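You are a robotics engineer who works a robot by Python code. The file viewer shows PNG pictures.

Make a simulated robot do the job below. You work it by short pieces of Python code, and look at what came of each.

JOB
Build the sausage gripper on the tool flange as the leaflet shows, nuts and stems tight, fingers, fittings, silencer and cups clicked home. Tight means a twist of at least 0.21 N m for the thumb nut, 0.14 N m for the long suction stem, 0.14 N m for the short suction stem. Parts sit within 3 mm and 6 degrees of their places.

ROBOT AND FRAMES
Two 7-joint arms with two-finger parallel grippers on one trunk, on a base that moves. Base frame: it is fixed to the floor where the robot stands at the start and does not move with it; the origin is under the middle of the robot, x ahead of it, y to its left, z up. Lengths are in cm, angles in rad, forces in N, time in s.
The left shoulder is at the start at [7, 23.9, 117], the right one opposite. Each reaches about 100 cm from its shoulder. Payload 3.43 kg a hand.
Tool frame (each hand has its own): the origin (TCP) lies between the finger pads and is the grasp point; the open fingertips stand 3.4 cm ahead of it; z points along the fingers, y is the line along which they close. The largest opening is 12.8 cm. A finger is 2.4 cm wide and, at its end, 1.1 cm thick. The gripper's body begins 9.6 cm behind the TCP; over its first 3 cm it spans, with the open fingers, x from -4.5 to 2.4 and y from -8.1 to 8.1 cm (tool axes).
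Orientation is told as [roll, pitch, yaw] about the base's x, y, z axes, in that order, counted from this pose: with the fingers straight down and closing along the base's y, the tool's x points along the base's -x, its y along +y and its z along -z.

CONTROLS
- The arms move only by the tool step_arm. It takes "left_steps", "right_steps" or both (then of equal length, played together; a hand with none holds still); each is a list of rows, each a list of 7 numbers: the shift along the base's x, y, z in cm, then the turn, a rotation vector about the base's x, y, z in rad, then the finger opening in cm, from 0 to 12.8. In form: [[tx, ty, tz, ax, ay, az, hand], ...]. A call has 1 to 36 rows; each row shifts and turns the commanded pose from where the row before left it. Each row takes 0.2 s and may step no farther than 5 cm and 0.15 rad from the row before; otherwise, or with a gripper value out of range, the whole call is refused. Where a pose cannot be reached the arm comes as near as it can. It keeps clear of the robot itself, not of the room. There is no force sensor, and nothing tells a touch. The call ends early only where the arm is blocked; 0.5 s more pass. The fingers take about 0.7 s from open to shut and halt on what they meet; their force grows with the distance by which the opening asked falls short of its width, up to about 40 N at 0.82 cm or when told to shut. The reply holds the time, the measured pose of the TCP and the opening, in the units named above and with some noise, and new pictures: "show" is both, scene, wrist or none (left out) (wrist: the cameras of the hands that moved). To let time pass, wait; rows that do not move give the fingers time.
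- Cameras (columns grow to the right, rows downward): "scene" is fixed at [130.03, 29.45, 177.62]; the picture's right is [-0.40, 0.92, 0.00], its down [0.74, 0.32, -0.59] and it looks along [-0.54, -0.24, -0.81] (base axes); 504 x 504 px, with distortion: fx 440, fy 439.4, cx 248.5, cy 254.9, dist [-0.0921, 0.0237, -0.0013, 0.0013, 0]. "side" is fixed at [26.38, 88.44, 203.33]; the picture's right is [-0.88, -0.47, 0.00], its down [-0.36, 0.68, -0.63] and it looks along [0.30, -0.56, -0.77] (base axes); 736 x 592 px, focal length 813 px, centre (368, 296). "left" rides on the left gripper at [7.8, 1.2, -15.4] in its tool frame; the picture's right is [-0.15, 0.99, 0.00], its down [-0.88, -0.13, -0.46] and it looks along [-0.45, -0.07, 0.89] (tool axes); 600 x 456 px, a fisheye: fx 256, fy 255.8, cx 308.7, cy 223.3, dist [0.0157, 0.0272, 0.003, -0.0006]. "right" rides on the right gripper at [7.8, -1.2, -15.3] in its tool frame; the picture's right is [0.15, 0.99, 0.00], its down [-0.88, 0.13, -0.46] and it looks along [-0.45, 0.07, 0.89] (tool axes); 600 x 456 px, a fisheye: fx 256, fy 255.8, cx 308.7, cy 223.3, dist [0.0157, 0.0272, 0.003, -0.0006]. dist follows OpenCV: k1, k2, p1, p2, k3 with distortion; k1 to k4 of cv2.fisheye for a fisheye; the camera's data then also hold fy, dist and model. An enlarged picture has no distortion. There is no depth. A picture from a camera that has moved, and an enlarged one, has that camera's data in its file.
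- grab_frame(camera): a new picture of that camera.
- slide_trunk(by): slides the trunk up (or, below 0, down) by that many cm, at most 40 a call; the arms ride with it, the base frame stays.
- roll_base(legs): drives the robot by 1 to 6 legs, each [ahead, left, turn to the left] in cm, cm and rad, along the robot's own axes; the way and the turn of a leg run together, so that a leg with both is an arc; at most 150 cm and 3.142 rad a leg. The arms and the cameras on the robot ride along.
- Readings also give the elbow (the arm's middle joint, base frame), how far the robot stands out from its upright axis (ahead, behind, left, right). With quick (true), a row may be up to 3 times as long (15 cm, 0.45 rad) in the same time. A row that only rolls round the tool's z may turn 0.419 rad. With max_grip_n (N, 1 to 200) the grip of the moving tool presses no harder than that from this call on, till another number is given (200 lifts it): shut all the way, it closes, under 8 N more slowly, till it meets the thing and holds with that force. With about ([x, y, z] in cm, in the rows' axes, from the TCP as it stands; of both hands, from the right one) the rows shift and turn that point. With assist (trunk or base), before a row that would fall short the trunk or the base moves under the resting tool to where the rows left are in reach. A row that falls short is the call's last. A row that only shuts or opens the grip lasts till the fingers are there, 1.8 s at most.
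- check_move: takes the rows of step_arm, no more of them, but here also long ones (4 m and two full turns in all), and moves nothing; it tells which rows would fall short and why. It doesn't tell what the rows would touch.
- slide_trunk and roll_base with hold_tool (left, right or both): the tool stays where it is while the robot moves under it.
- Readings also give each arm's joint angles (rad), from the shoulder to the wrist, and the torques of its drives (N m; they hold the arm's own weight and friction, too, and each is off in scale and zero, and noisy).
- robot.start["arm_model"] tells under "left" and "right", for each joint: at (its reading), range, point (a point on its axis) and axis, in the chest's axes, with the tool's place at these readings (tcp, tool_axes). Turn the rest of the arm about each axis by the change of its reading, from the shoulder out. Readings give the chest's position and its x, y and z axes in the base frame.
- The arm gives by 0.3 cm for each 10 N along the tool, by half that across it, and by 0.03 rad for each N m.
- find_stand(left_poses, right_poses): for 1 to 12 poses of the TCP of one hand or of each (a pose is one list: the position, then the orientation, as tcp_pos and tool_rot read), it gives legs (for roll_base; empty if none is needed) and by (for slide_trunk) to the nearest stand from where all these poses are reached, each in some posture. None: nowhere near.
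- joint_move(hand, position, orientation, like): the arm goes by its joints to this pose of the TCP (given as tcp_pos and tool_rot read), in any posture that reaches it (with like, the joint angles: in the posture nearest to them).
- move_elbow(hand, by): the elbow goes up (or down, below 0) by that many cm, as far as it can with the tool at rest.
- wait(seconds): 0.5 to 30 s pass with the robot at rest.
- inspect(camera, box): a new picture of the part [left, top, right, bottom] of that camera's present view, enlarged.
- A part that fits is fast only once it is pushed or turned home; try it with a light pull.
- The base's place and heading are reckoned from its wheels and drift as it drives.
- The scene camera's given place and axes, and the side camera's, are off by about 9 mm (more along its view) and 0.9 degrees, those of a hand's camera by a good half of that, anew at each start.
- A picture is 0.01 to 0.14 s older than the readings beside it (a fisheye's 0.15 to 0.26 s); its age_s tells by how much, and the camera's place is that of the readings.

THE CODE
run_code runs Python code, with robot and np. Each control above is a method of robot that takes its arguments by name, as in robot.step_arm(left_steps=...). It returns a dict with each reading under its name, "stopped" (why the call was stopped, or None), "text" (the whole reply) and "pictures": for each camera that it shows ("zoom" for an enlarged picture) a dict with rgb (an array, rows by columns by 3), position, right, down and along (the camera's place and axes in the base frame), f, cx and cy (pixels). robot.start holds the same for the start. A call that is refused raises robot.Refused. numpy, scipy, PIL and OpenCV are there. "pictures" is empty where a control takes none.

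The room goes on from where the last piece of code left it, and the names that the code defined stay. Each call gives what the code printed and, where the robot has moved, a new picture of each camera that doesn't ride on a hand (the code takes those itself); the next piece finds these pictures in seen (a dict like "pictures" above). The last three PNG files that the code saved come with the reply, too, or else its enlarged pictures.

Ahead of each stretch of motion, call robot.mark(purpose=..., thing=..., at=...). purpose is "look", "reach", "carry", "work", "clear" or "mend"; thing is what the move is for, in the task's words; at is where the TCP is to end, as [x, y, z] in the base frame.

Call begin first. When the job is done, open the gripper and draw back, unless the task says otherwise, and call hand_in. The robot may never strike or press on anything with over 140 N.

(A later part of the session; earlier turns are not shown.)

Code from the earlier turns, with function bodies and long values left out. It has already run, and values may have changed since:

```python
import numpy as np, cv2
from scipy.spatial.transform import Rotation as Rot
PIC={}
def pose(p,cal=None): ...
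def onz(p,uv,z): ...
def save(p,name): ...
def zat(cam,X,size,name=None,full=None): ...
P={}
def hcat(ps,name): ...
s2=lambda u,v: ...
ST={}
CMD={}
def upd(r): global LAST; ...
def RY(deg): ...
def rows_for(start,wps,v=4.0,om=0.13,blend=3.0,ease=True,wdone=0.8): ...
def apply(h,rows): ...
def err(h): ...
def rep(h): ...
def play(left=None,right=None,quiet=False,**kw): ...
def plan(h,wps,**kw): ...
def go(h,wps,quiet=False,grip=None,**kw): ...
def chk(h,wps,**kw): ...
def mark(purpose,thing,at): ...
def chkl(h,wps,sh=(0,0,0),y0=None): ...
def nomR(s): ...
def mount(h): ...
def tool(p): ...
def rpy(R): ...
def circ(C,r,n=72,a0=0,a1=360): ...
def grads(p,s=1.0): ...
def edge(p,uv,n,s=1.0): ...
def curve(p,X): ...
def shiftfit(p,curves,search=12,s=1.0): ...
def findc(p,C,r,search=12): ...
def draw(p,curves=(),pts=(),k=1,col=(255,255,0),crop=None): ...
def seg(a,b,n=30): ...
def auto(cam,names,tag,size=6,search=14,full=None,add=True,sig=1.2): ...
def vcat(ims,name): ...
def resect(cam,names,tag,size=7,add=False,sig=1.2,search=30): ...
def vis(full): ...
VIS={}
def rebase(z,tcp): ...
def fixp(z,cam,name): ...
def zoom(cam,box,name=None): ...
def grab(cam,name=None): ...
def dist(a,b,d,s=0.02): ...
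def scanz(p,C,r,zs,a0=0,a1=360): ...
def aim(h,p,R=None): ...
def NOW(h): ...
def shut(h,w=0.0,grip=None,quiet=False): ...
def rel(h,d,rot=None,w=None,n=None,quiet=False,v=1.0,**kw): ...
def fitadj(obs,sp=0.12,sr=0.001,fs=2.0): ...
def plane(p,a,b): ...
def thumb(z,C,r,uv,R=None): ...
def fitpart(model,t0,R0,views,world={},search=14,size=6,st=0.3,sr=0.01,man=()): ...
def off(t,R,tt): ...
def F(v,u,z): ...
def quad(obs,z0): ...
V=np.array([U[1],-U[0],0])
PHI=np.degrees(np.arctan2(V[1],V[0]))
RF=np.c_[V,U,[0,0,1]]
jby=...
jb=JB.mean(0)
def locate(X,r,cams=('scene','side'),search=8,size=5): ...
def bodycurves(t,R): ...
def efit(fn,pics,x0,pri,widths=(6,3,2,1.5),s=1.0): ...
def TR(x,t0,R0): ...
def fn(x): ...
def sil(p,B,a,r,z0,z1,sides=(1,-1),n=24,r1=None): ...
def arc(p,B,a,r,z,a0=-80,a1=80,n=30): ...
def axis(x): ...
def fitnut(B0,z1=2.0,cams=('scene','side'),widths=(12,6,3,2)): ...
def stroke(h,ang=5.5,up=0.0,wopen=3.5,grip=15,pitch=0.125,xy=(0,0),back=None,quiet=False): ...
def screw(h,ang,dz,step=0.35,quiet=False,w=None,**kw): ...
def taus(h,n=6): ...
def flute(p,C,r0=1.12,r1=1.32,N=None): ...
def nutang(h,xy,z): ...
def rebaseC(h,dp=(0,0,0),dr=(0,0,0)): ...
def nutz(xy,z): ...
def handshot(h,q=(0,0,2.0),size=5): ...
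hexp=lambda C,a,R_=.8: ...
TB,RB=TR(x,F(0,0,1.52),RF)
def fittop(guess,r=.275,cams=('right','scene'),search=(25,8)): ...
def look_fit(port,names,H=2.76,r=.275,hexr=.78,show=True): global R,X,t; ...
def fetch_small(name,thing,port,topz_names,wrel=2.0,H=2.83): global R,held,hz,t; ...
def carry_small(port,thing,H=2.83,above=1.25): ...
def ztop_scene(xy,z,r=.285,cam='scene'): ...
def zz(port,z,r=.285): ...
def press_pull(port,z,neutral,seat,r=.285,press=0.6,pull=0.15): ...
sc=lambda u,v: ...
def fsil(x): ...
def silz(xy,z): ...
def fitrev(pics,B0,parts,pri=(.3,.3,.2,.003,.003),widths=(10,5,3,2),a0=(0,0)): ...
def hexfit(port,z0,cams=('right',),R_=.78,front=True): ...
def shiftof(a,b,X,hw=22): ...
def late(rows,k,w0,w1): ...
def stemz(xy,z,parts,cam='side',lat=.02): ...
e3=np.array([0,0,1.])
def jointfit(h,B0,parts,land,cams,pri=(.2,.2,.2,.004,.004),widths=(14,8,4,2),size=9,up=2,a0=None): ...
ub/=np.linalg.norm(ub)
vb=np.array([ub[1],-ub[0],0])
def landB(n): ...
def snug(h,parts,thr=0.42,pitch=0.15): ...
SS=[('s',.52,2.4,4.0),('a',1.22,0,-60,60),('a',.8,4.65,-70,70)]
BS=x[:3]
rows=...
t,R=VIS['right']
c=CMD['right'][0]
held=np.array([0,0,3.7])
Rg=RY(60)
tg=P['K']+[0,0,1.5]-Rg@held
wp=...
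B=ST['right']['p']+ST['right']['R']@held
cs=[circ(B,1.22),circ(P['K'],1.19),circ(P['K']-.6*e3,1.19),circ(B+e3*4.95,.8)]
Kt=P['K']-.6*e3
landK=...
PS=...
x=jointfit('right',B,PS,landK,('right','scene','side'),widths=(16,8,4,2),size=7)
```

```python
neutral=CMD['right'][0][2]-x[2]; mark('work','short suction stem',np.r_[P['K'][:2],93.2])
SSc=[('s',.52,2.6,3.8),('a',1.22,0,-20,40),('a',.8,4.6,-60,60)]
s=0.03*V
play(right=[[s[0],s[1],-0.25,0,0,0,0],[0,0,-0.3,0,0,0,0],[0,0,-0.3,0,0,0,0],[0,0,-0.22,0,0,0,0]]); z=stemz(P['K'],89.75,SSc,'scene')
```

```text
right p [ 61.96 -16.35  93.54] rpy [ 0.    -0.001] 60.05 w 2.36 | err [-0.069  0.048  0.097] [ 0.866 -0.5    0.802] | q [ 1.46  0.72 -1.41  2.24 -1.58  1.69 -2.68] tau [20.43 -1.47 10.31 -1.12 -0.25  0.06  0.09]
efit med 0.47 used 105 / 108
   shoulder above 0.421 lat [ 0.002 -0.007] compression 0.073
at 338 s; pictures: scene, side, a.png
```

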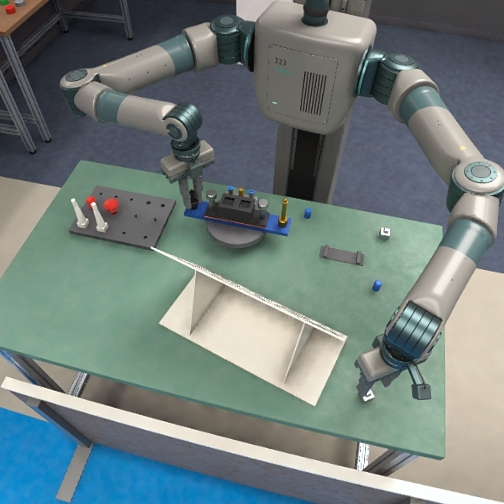

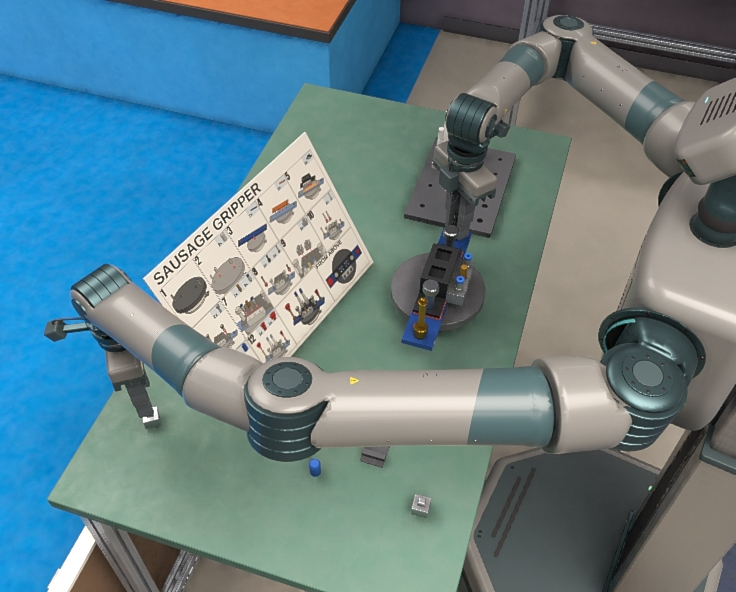

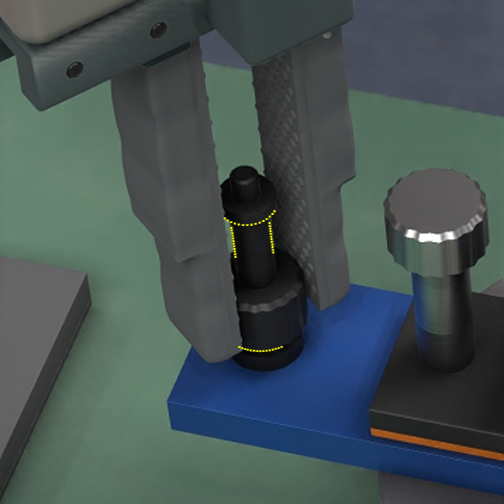

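```python
SSd=[('a',.8,4.6,-70,20),('s',.52,2.9,3.7)]
z=stemz(P['K'],89.73,[('a',.8,4.6,-75,10)],'side',lat=.005)
rel('right',[0,0,-0.08],n=1,quiet=True)
screw('right',5.5,0.13); z=stemz(P['K'],z-0.11,[('a',.8,4.6,-70,70),('s',.52,2.9,3.7)],'side',lat=.005)
```

```text
efit med 0.12 used 27 / 30
   shoulder above 0.422 lat [ 0. -0.] compression 0.074
right p [ 62.07 -16.41  93.33] rpy [0.002 0.001] 105.54 w 2.36 | err [ 0.041 -0.012  0.097] [-1.49   1.668 11.616] | q [ 1.41  0.71 -1.37  2.23 -1.61  1.72  2.81] tau [20.16 -0.76  9.48 -1.15 -0.52  0.07  0.25]
efit med 0.59 used 78 / 78
   shoulder above 0.258 lat [0.001 0.   ] compression 0.121
at 343 s; pictures: scene, side, a.png
```

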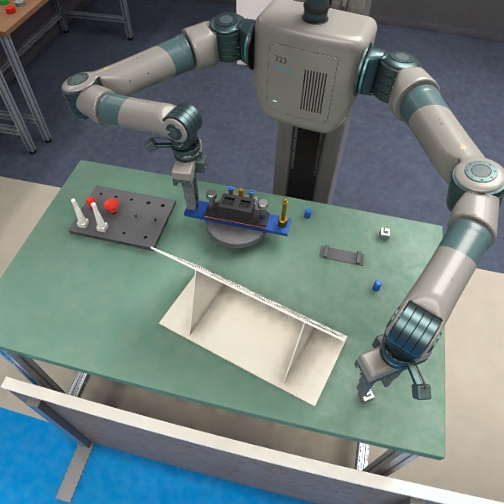

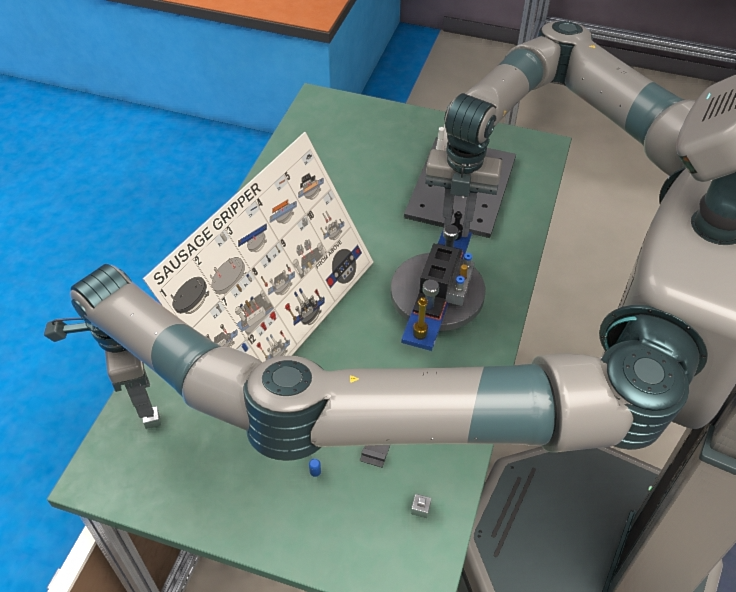

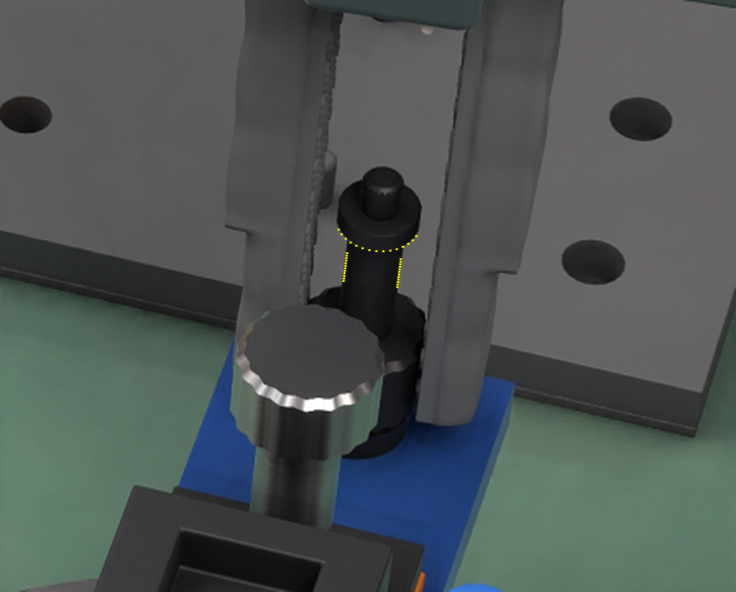

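```python
mark('work','short suction stem',CMD['right'][0])
r=stroke('right',5.5,up=0.12,wopen=3.1,grip=20,pitch=0.125)
print(ST['right']['tau'], ST['right']['q'])
z2=stemz(P['K'],89.57-0.11,[('a',.8,4.6,-70,70),('s',.52,2.9,3.7)],'side',lat=.005)
```

```text
right p [ 62.06 -16.42  93.11] rpy [0.005 0.003] 105.2 w 2.44 | err [ 0.031 -0.022 -0.133] [-4.194  4.051  5.61 ] | q [ 1.42  0.71 -1.37  2.23 -1.6   1.72  2.82] tau [21.87 -0.36 10.92 -0.65 -0.07  0.31  0.23]
   before stroke: yaw err 4.8 tau7 0.13
[21.87 -0.36 10.92 -0.65 -0.07  0.31  0.23] [ 1.424  0.709 -1.372  2.232 -1.599  1.723  2.817]
efit med 0.61 used 78 / 78
   shoulder above 0.148 lat [0. 0.] compression -0.001
at 352 s; pictures: scene, side, a.png
```

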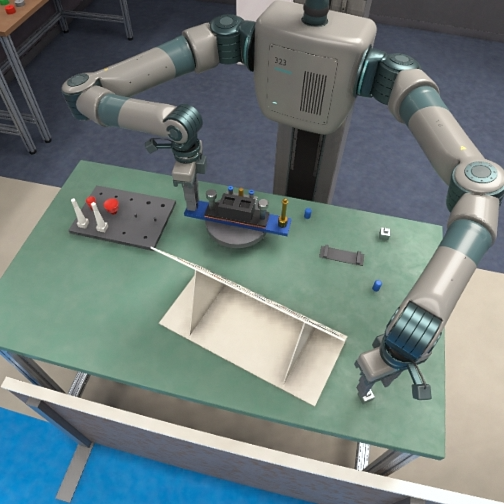

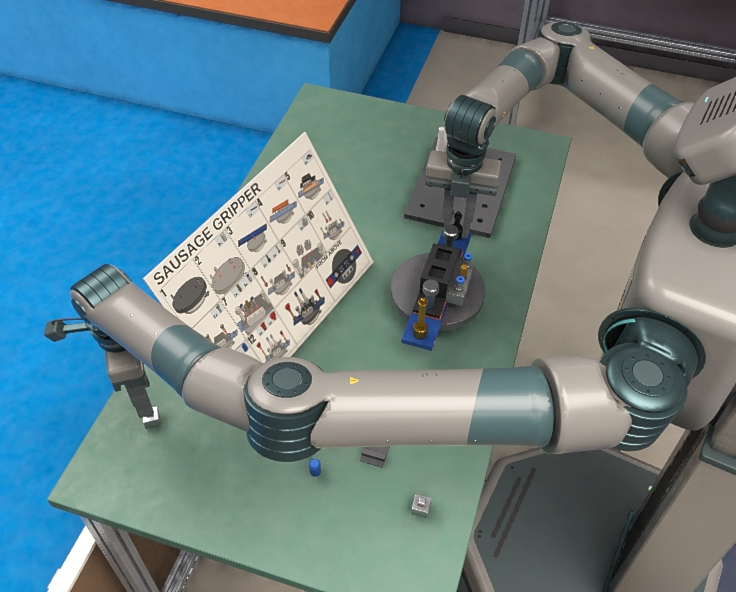

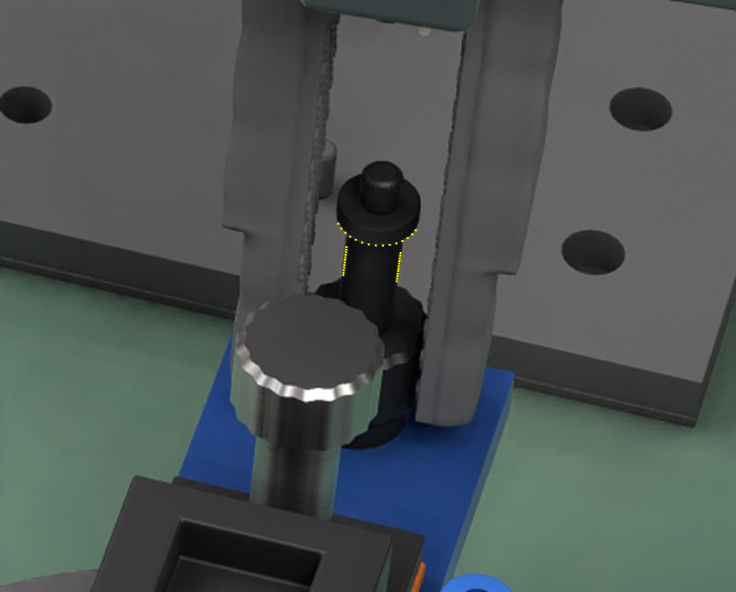

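```python
mark('work','short suction stem',CMD['right'][0])
r=stroke('right',5.5,up=0.11,wopen=3.1,grip=20,pitch=0.125)
print(ST['right']['tau'], ST['right']['q'])
z3=stemz(P['K'],z2-0.11,[('a',.8,4.6,-70,70),('s',.52,2.9,3.7)],'side',lat=.005)
```

```text
right p [ 61.93 -16.44  93.23] rpy [0.002 0.005] 104.85 w 2.4 | err [-0.099 -0.042 -0.014] [-5.346  0.651 -0.388] | q [ 1.4   0.71 -1.35  2.23 -1.61  1.74  2.82] tau [20.2  -1.45  9.91 -0.13  0.38 -0.1   0.28]
   before stroke: yaw err 7.8 tau7 0.13
[20.2  -1.45  9.91 -0.13  0.38 -0.1   0.28] [ 1.4    0.707 -1.353  2.232 -1.613  1.737  2.817]
efit med 0.58 used 77 / 78
   shoulder above 0.034 lat [0. 0.] compression -0.115
at 361 s; pictures: scene, side, a.png
```

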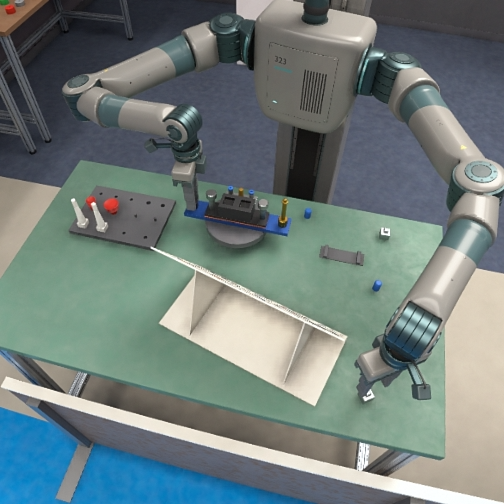

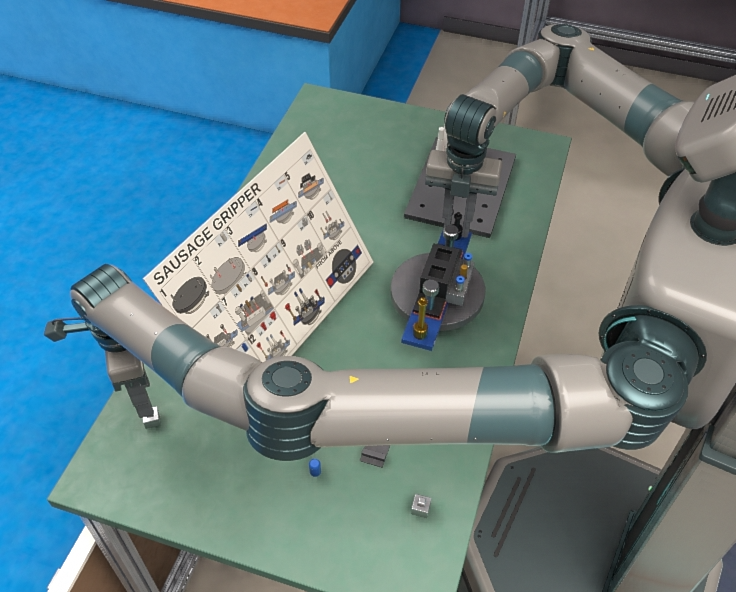

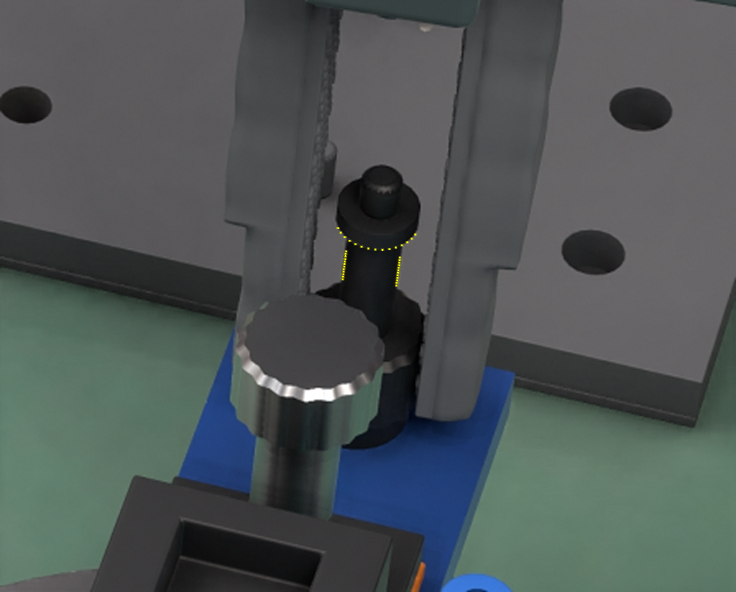

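```python
mark('work','short suction stem',CMD['right'][0])
r=stroke('right',1.4,back=5.5,up=0.0,wopen=3.1,grip=25,pitch=0.125)
print(ST['right']['tau'][6])
if ST['right']['tau'][6]<0.42:
    print(snug('right',[0.8,0.6,0.6,0.6,0.6,0.6],pitch=0.125))
z4=stemz(P['K'],z3-0.04,[('a',.8,4.6,-70,70),('s',.52,2.9,3.7)],'side',lat=.005)
```

```text
right p [ 62.   -16.25  93.09] rpy [0.003 0.   ] -19.88 w 2.44 | err [-0.029  0.148 -0.126] [ 2.818 -1.028  5.802] | q [ 1.45  0.72 -1.41  2.24 -1.6   1.69 -1.28] tau [21.37 -0.06 10.92 -1.21 -0.89  0.66  0.24]
   before stroke: yaw err 6.8 tau7 0.24
0.24
right p [ 62.03 -16.21  93.07] rpy [ 0.004 -0.001] -65.43 w 2.44 | err [ 0.001  0.188 -0.138] [ 0.732 -4.058 10.804] | q [ 1.45  0.71 -1.41  2.24 -1.6   1.69 -0.48] tau [22.99  0.3  10.43 -0.6   0.23  0.8   0.58]
tau7 0.58 0.51 yaw err 8.803445135687074
True
efit med 0.6 used 78 / 78
   shoulder above -0.004 lat [0. 0.] compression -0.118
at 369 s; pictures: scene, side, b.png, a.png
```

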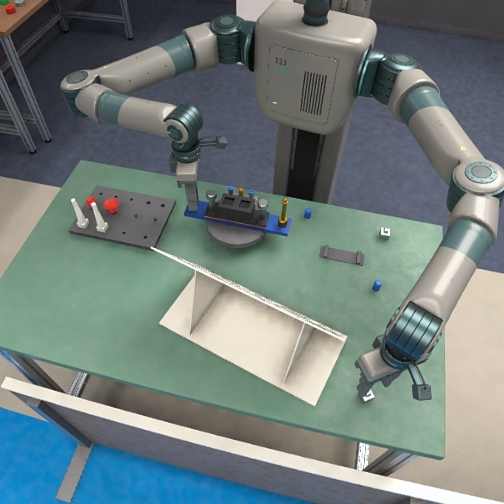

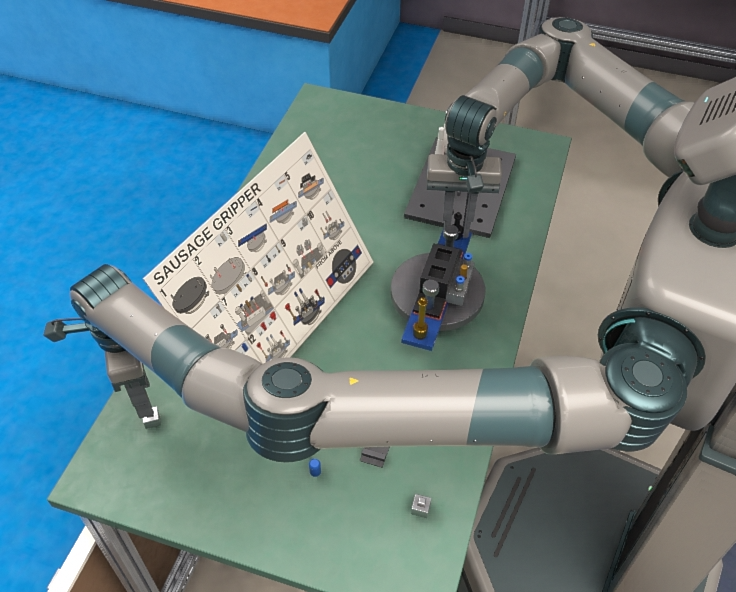

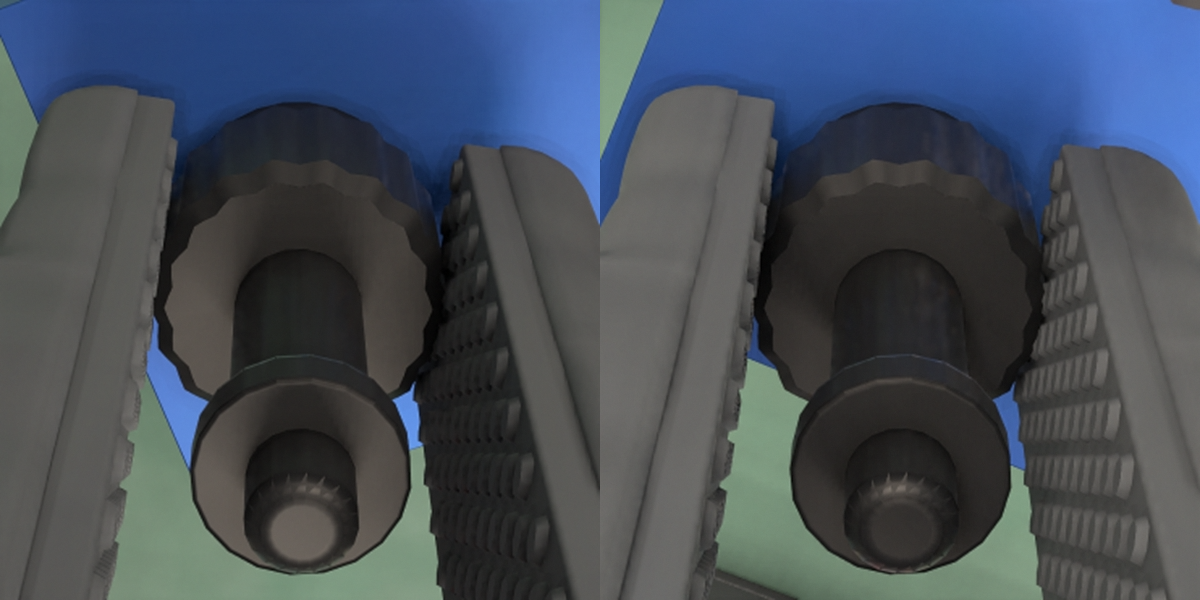

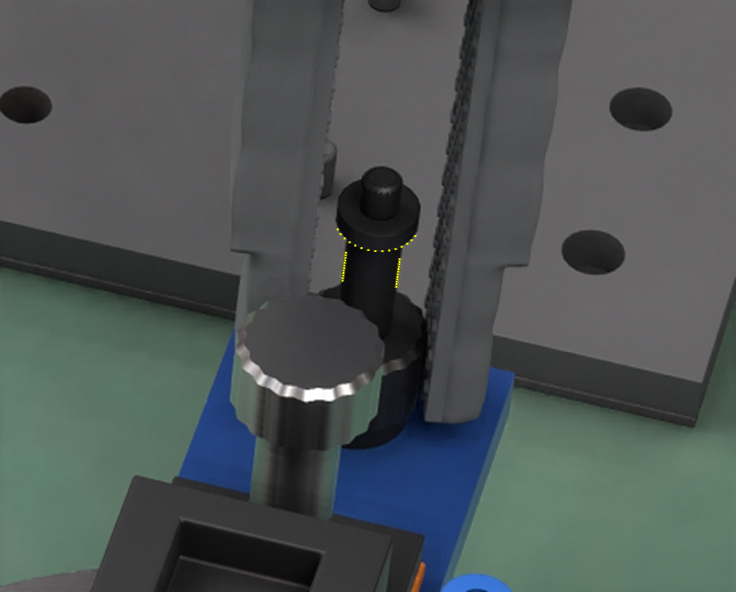

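```python
mark('work','short suction stem',CMD['right'][0])
p0=handshot('right'); screw('right',0.25,0.0,step=0.13); p1=handshot('right'); hcat([p0,p1],'b.png')
T=taus('right',3)
```

```text
right p [ 62.   -16.41  93.  ] rpy [-0.001  0.001] -79.64 w 2.41 | err [-0.029 -0.012 -0.208] [ 0.811  1.158 12.803] | q [ 1.44  0.71 -1.4   2.23 -1.6   1.7  -0.24] tau [21.62 -0.04 11.27 -0.87 -0.3   0.29  0.65]
tau7 [0.58 0.36 0.37] mean [22.077 -0.357 10.967 -1.083 -0.277  0.247  0.437] yaw err [12.8 12.8 12.8]
at 372 s; pictures: scene, side, b.png
```

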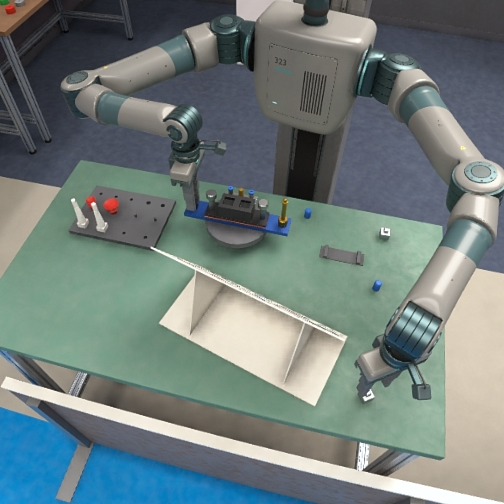

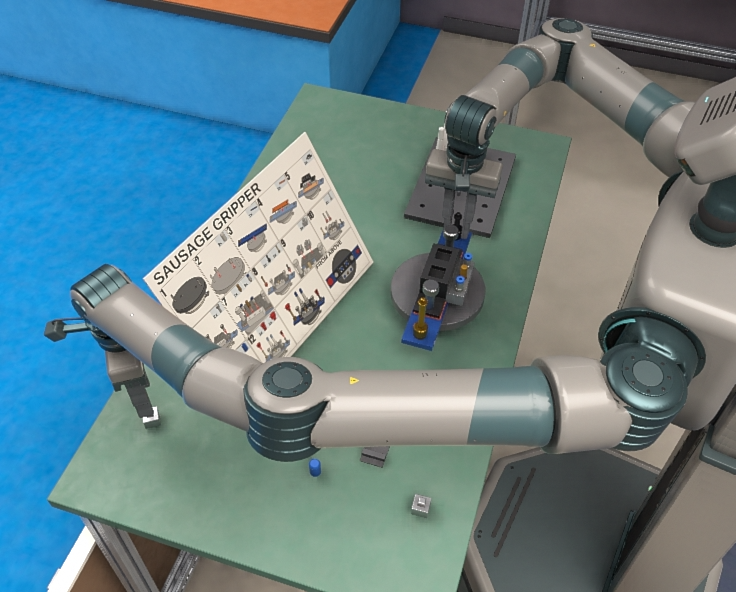

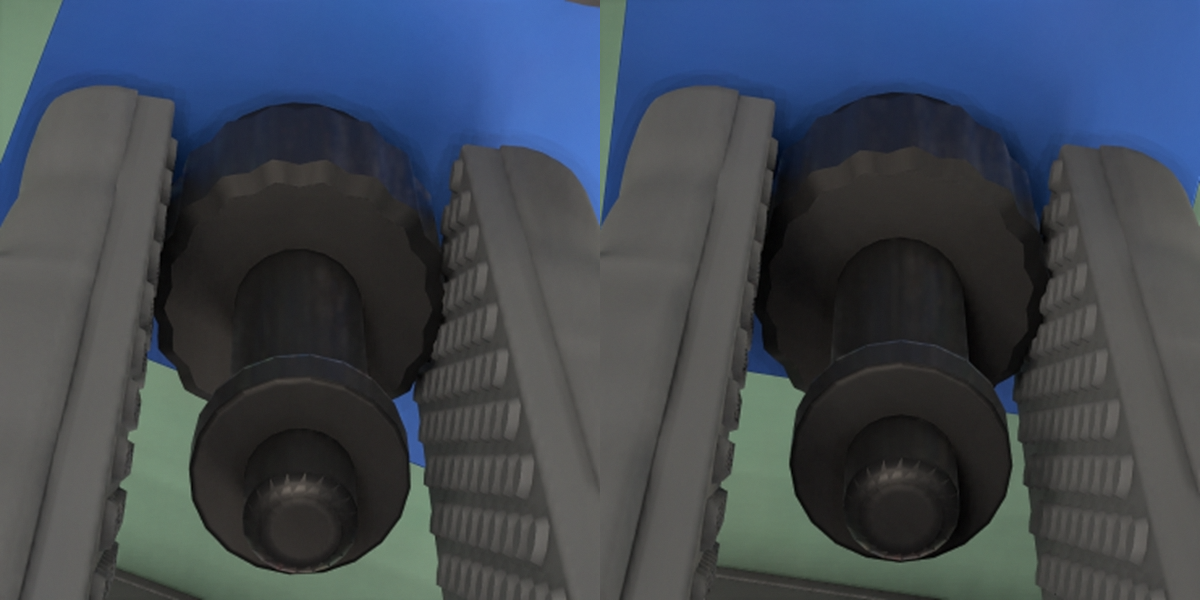

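```python
print(list(PIC.keys()))
fl=grab('left')
a=zat('left',np.r_[jb[:2],84.0],7,None,fl); b=zat('side',np.r_[P['jawA'][:2],84],7); c=zat('scene',np.r_[P['jawA'][:2],84],7)
hcat([a,b,c],'a.png')
a=zat('side',TB+[0,0,5],12); b=zat('scene',TB+[0,0,5],12); hcat([a,b],'b.png')
z=zoom('side',[205,250,365,380]); save(z['rgb'],'t.png')
```

```text
['scene0', 'side0', 'left0', 'right0', 'left0_fl', 'left0_gas', 'left0_bar', 'left0_tray', 'left0_tipA', 'left0_jawA', 'left0_tipB', 'right0_tray', 'right0_fl', 'right0_gas', 'scene0_fl', 'scene0_tray', 'scene0_body', 'scene0_gas', 'scene0_bar', 'side0_tray', 'side0_gas', 'side0_bar', 'side0_fl', 'scene0_Lh', 'scene0_Rh', 'side0_Rh', 'left0_fa', 'left0_fb', 'right0_fa', 'right0_fb', 's_t1', 's_t2', 'd_t1', 'left0_body', 'side0_body', 'left1', 'right1', 'R1_hR', 'R1_hL', 'R1_f1', 'R1_f2', 'R1_d1', 'R1_d2', 'R1_cupL', 'R1_n1', 'R1_n2', 'R1_g1', 'R1_g2', 'L1_hR', 'L1_hL', 'L1_sR', 'L1_sL', 'L1_b1', 'L1_b2', 'L1_b3', 'L1_b4', 'L1_cupL', 'L1_g1', 'R1', 'L1', 'R2', 'R2_hR', 'R2_hL', 'R2_f1', 'R2_f2', 'R2_cupL', 'R2_cupS', 'R2_n1', 'R2_d1', 'R2_d2', 'R2_sR', 'L2', 'L2_b1', 'L2_b2', 'L2_b3', 'L2_b4', 'L2_yel', 'L2_blk', 'D2_hR', 'D2_hL', 'D2_sR', 'D2_sL', 'D2_f1', 'D2_f2', 'S2_hR', 'S2_hL', 'S2_sR', 'S2_sL', 'R3', 'R4', 'r', 's', 'd', 'R5', 'R6', 'R7', 'R8', 'L3', 'L3_jawB', 'L5', 'L5_tipA', 'R9_body', 'R9_ear', 'D9_jawB', 'S9_jawB', 'R10', 'R11', 'S11', 'D11', 'R12', 'nutA', 'R13', 'R13_stL', 'R13_stS', 'R14', 'D15_f1', 'D15_sil', 'R16', 'R17', 'R18', 'Rx', 'ri', 'sc', 'si']
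at 372 s; pictures: a.png, b.png, t.png
```

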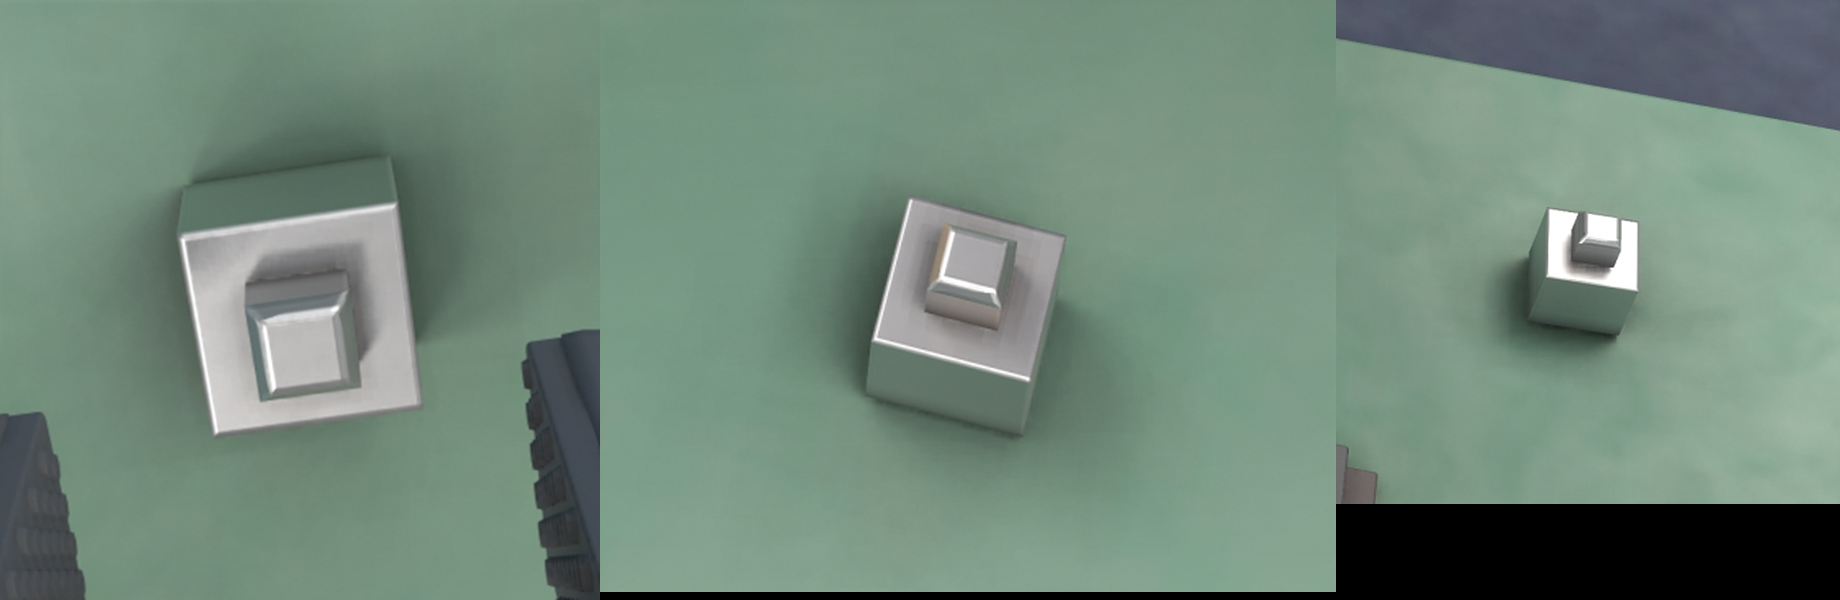

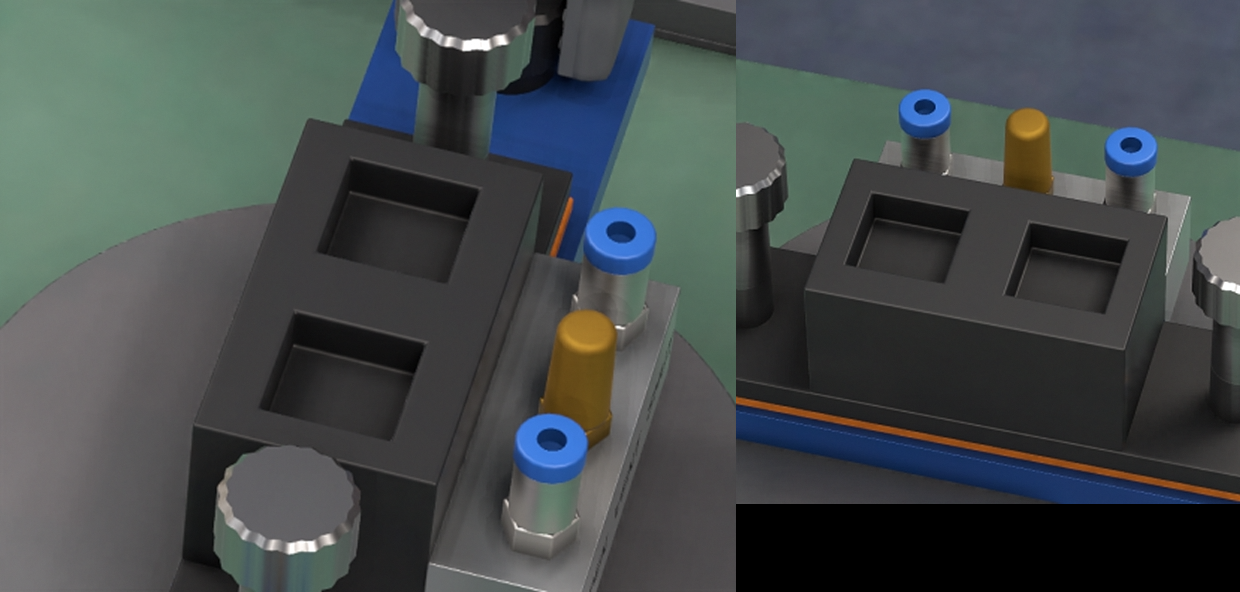

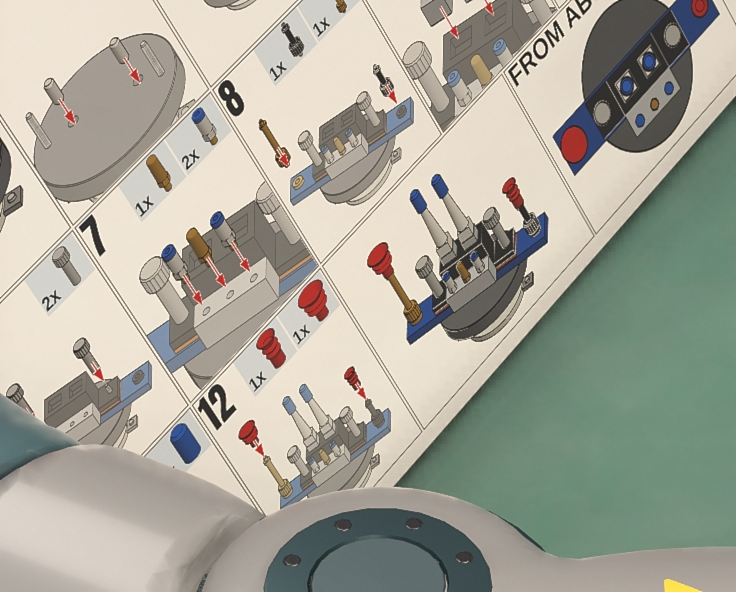

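```python
def Rz(deg): return Rot.from_rotvec([0,0,np.radians(deg)]).as_matrix()
def boxedges(p,t,R,hx,hy,z0,z1,top=True,bottom=True,vert=True,n=16,skip=()):
    """visible edges of a box; names: T0..3 top, B0..3 bottom, V0..3"""
    o=R.T@(pose(p)[0]-t); c=[(hx,-hy),(hx,hy),(-hx,hy),(-hx,-hy)]
    vis=[o[0]>hx,o[1]>hy,o[0]<-hx,o[1]<-hy]; out={}
    W=lambda i,z:t+R@np.array([c[i%4][0],c[i%4][1],z])
    for i in range(4):
        if top: out['T%d'%i]=seg(W(i,z1),W(i+1,z1),n)[2:-2]
        if bottom and vis[i]: out['B%d'%i]=seg(W(i,z0),W(i+1,z0),n)[2:-2]
        if vert and (vis[i] or vis[i-1]): out['V%d'%i]=seg(W(i,z0),W(i,z1),n)[2:-2]
    return {k:v for k,v in out.items() if k not in skip}
def fitjaw(pics,xy,yaw,z=82.06,h=1.275,H=2.2,pri=(.3,.3,.05,3,.03,.05),widths=(10,5,3,2)):
    K=[list(boxedges(p,np.r_[xy[:2],z],Rz(yaw),h,h,0,H).keys()) for p in pics]
    def fn(x): 
        out=[]
        for p,k in zip(pics,K):
            e=boxedges(p,x[:3],Rz(x[3]),x[4],x[4],0,x[5]); e0=boxedges(p,np.r_[xy[:2],z],Rz(yaw),h,h,0,H)
            out.append([e.get(n,e0[n]) for n in k])
        return out
    x=efit(fn,pics,np.r_[xy[:2],z,yaw,h,H],pri,widths); print('jaw',x); return x,[draw(p,c) for p,c in zip(pics,fn(x))]
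pl=zat('left',np.r_[jb[:2],84.0],7,None,fl)
xB,im1=fitjaw([pl],jb,jby,pri=(.3,.3,.02,3,.03,.05))
pa=[zat('side',np.r_[P['jawA'][:2],84],7),zat('scene',np.r_[P['jawA'][:2],84],7)]
q=onz(pa[0],np.array([[311,200],[465,237],[429,380],[275,341]]),84.26); print(q,q.mean(0)); E=np.roll(q,-1,0)-q; print(np.degrees(np.arctan2(E[:,1],E[:,0])),np.linalg.norm(E,axis=1))
ya=np.degrees(np.angle(np.mean(np.exp(4j*np.arctan2(E[:,1],E[:,0]))))/4)
xA,im2=fitjaw(pa,q.mean(0),ya)
hcat(im1+im2,'a.png'); print(tool(fl))
```

```text
efit med 0.37 used 72 / 84
jaw [91.902 41.923 82.059 43.796  1.27   2.133]
[[45.943 33.907 84.26 ]
 [43.483 33.318 84.26 ]
 [42.947 35.795 84.26 ]
 [45.39  36.355 84.26 ]] [44.441 34.844 84.26 ]
[-166.523  102.202   12.898  -77.282] [2.529 2.535 2.506 2.509]
efit med 0.65 used 206 / 216
jaw [44.484 34.808 82.112 12.472  1.278  2.08 ]
(array([91.78, 41.94, 92.21]), array([[ 0.711,  0.704, -0.002],
       [ 0.704, -0.711, -0.004],
       [-0.004,  0.001, -1.   ]]))
at 372 s; pictures: a.png
```

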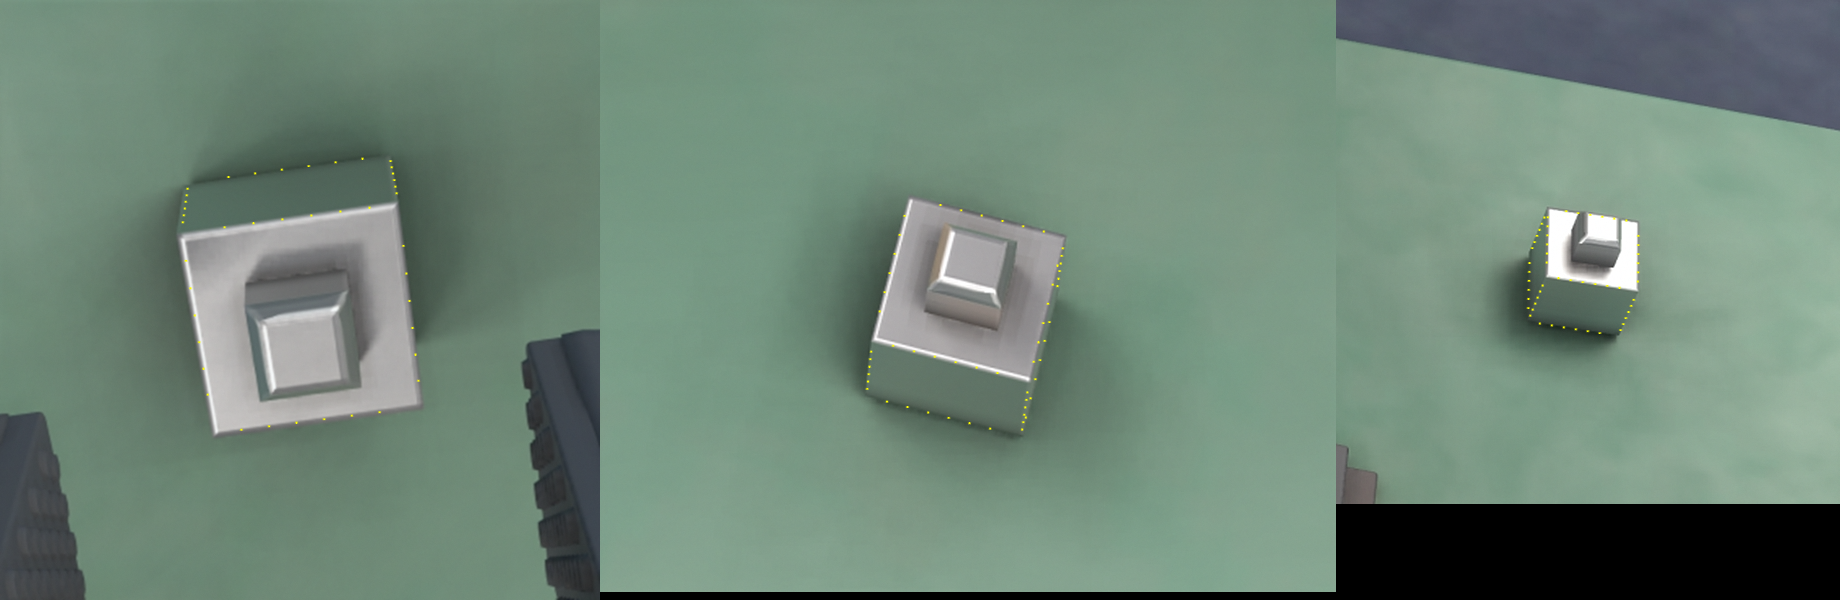

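```python
h='right'; p0=CMD[h][0].copy()
tgt=np.r_[P['fi1'][:2],98.6]
mark('clear','short suction stem',tgt)
rows=plan(h,[(p0+[0,0,3.5],None,3.1),(p0+[0,0,7.0],None,3.1),(np.r_[p0[:2]+0.25*(tgt[:2]-p0[:2]),100.8],-80,3.1),(tgt,PHI-90,3.1)],v=3.0)
rows=np.vstack([[[0,0,0,0,0,0,3.1]]*2,rows]); rows=late(rows,len(rows)-4,3.1,4.2); print(np.round(rows,2))
print(PHI)
```

```text
[[ 0.    0.    0.    0.    0.    0.    3.1 ]
 [ 0.    0.    0.    0.    0.    0.    3.1 ]
 [ 0.    0.    1.44  0.    0.    0.    3.1 ]
 [ 0.    0.    2.88  0.    0.    0.    3.1 ]
 [ 0.27 -0.43  2.12  0.   -0.    0.    3.1 ]
 [ 1.34 -2.19  0.84  0.   -0.    0.    3.1 ]
 [ 1.5  -2.45  0.16  0.   -0.    0.    3.1 ]
 [ 1.5  -2.45 -0.11  0.   -0.    0.    3.1 ]
 [ 1.5  -2.44 -0.31  0.    0.    0.    3.1 ]
 [ 1.5  -2.44 -0.32  0.    0.    0.    3.1 ]
 [ 1.5  -2.44 -0.32  0.    0.    0.    3.1 ]
 [ 1.5  -2.44 -0.32  0.    0.    0.    4.2 ]
 [ 1.5  -2.44 -0.32  0.    0.    0.    4.2 ]
 [ 1.12 -1.83 -0.24  0.    0.    0.    4.2 ]
 [ 0.52 -0.86 -0.11  0.    0.    0.    4.2 ]]
10.037895099379556
at 372 s; pictures: none, as the robot has not moved
```

```python
r=play(right=rows)
h='left'; e=np.array([91.78,41.94,92.21])*0.5+ST[h]['p']*0.5-CMD[h][0]; print('e',e)
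g=np.r_[CMD[h][0][:2]+np.array([0.1,-0.03]),86.72-e[2]]
mark('reach','jaw',g)
r=go(h,[(g,223.8,4.0)],v=2.0)
fl=grab('left'); pl=zat('left',np.r_[jb[:2],84.0],6,None,fl)
xB2,im1=fitjaw([pl],xB[:2],xB[3],H=2.12,pri=(.3,.3,.05,3,.01,.05)); t,R=tool(fl); print(t,'in tool',R.T@(xB2[:3]-t))
hcat(im1+[zat('side',np.r_[jb[:2],84.0],8),zat('scene',np.r_[jb[:2],84.0],8)],'a.png')
```

```text
right p [ 75.68 -38.88  98.39] rpy [-0.005 -0.001] -79.93 w 4.18 | err [-0.081 -0.054 -0.21 ] [-1.858  4.749  0.6  ] | q [ 1.49  0.98 -1.31  1.7  -1.59  1.78 -1.03] tau [22.84 -0.78 11.23 -1.09 -0.06  0.25  0.07]
e [-0.112  0.208  0.235]
left p [92.12 41.96 86.77] rpy [-0.004 -0.005] -135.91 w 4.1 | err [0.093 0.228 0.285] [-0.59   6.376  5.128] | q [ 1.58  0.62 -1.83  0.87 -1.4   1.38  0.99] tau [29.58  1.41  4.67 -1.14 -0.43 -0.28  0.03]
efit med 0.47 used 70 / 84
jaw [92.016 42.025 82.083 44.279  1.285  2.192]
[92.12 41.96 86.77] in tool [-0.005 -0.116  4.687]
at 377 s; pictures: scene, side, a.png
```

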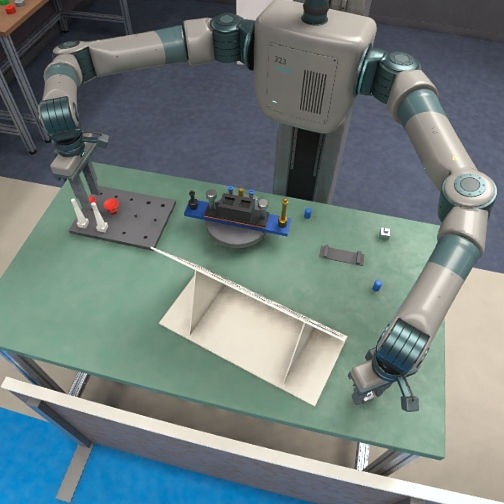

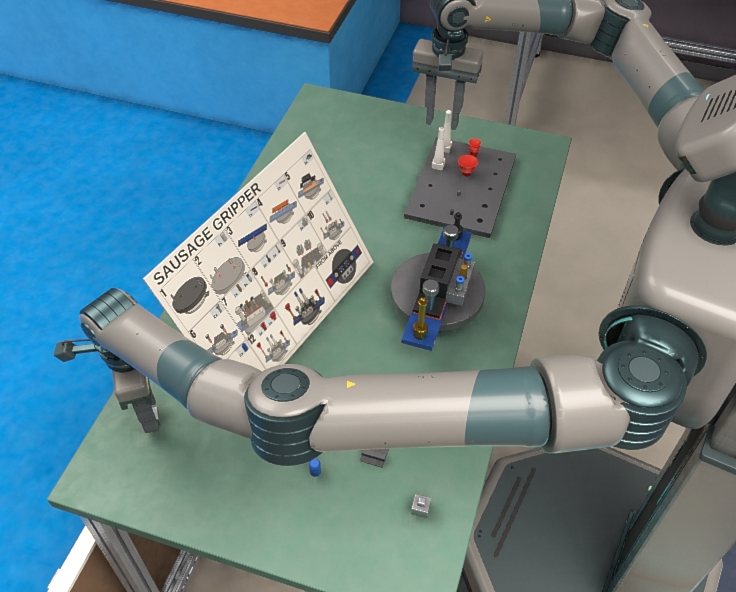

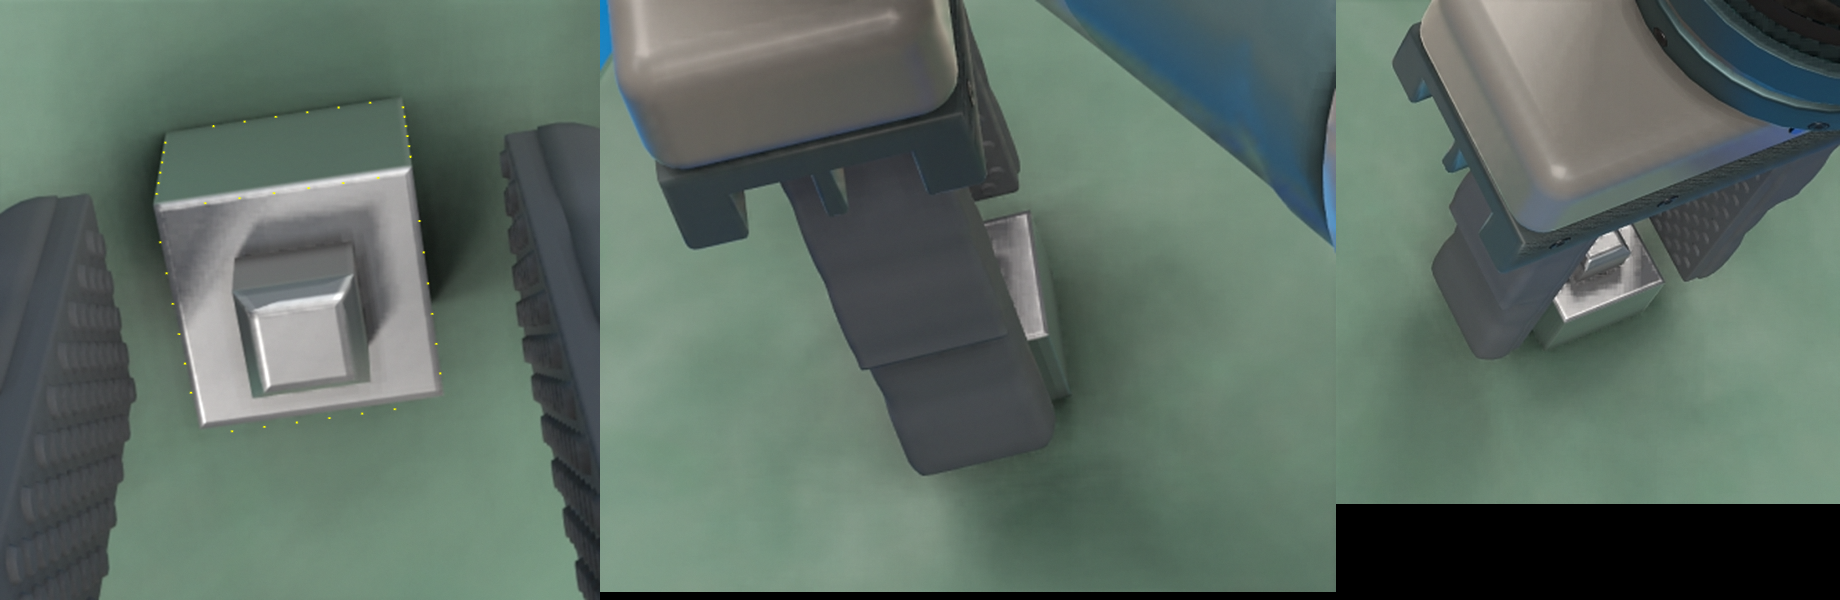

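```python
h='left'
mark('reach','jaw',CMD[h][0])
r=shut(h,0,grip=15)
fl=grab('left'); t,R=tool(fl); pl=zat('left',t+R@np.array([0,0,3.0]),6,None,fl)
c=t+R@np.array([0.1,0,4.7])
xB2,im1=fitjaw([pl],c,44.2,z=c[2],H=2.12,pri=(.3,.3,.1,3,.003,.05),widths=(16,8,4,2));  print(t,'in tool',R.T@(xB2[:3]-t))
hcat(im1,'a.png')
```

```text
left p [91.98 42.08 86.75] rpy [-0.002 -0.004] -136.19 w 2.54 | err [-0.047  0.348  0.265] [-1.325  4.271  0.134] | q [ 1.58  0.62 -1.83  0.87 -1.4   1.38  0.99] tau [29.36  1.03  4.47 -1.34 -0.34 -0.29 -0.01]
efit med 0.3 used 84 / 84
jaw [91.87  42.042 82.005 43.437  1.275  2.068]
[91.98 42.08 86.75] in tool [-0.076 -0.049  4.745]
at 380 s; pictures: scene, side, a.png
```

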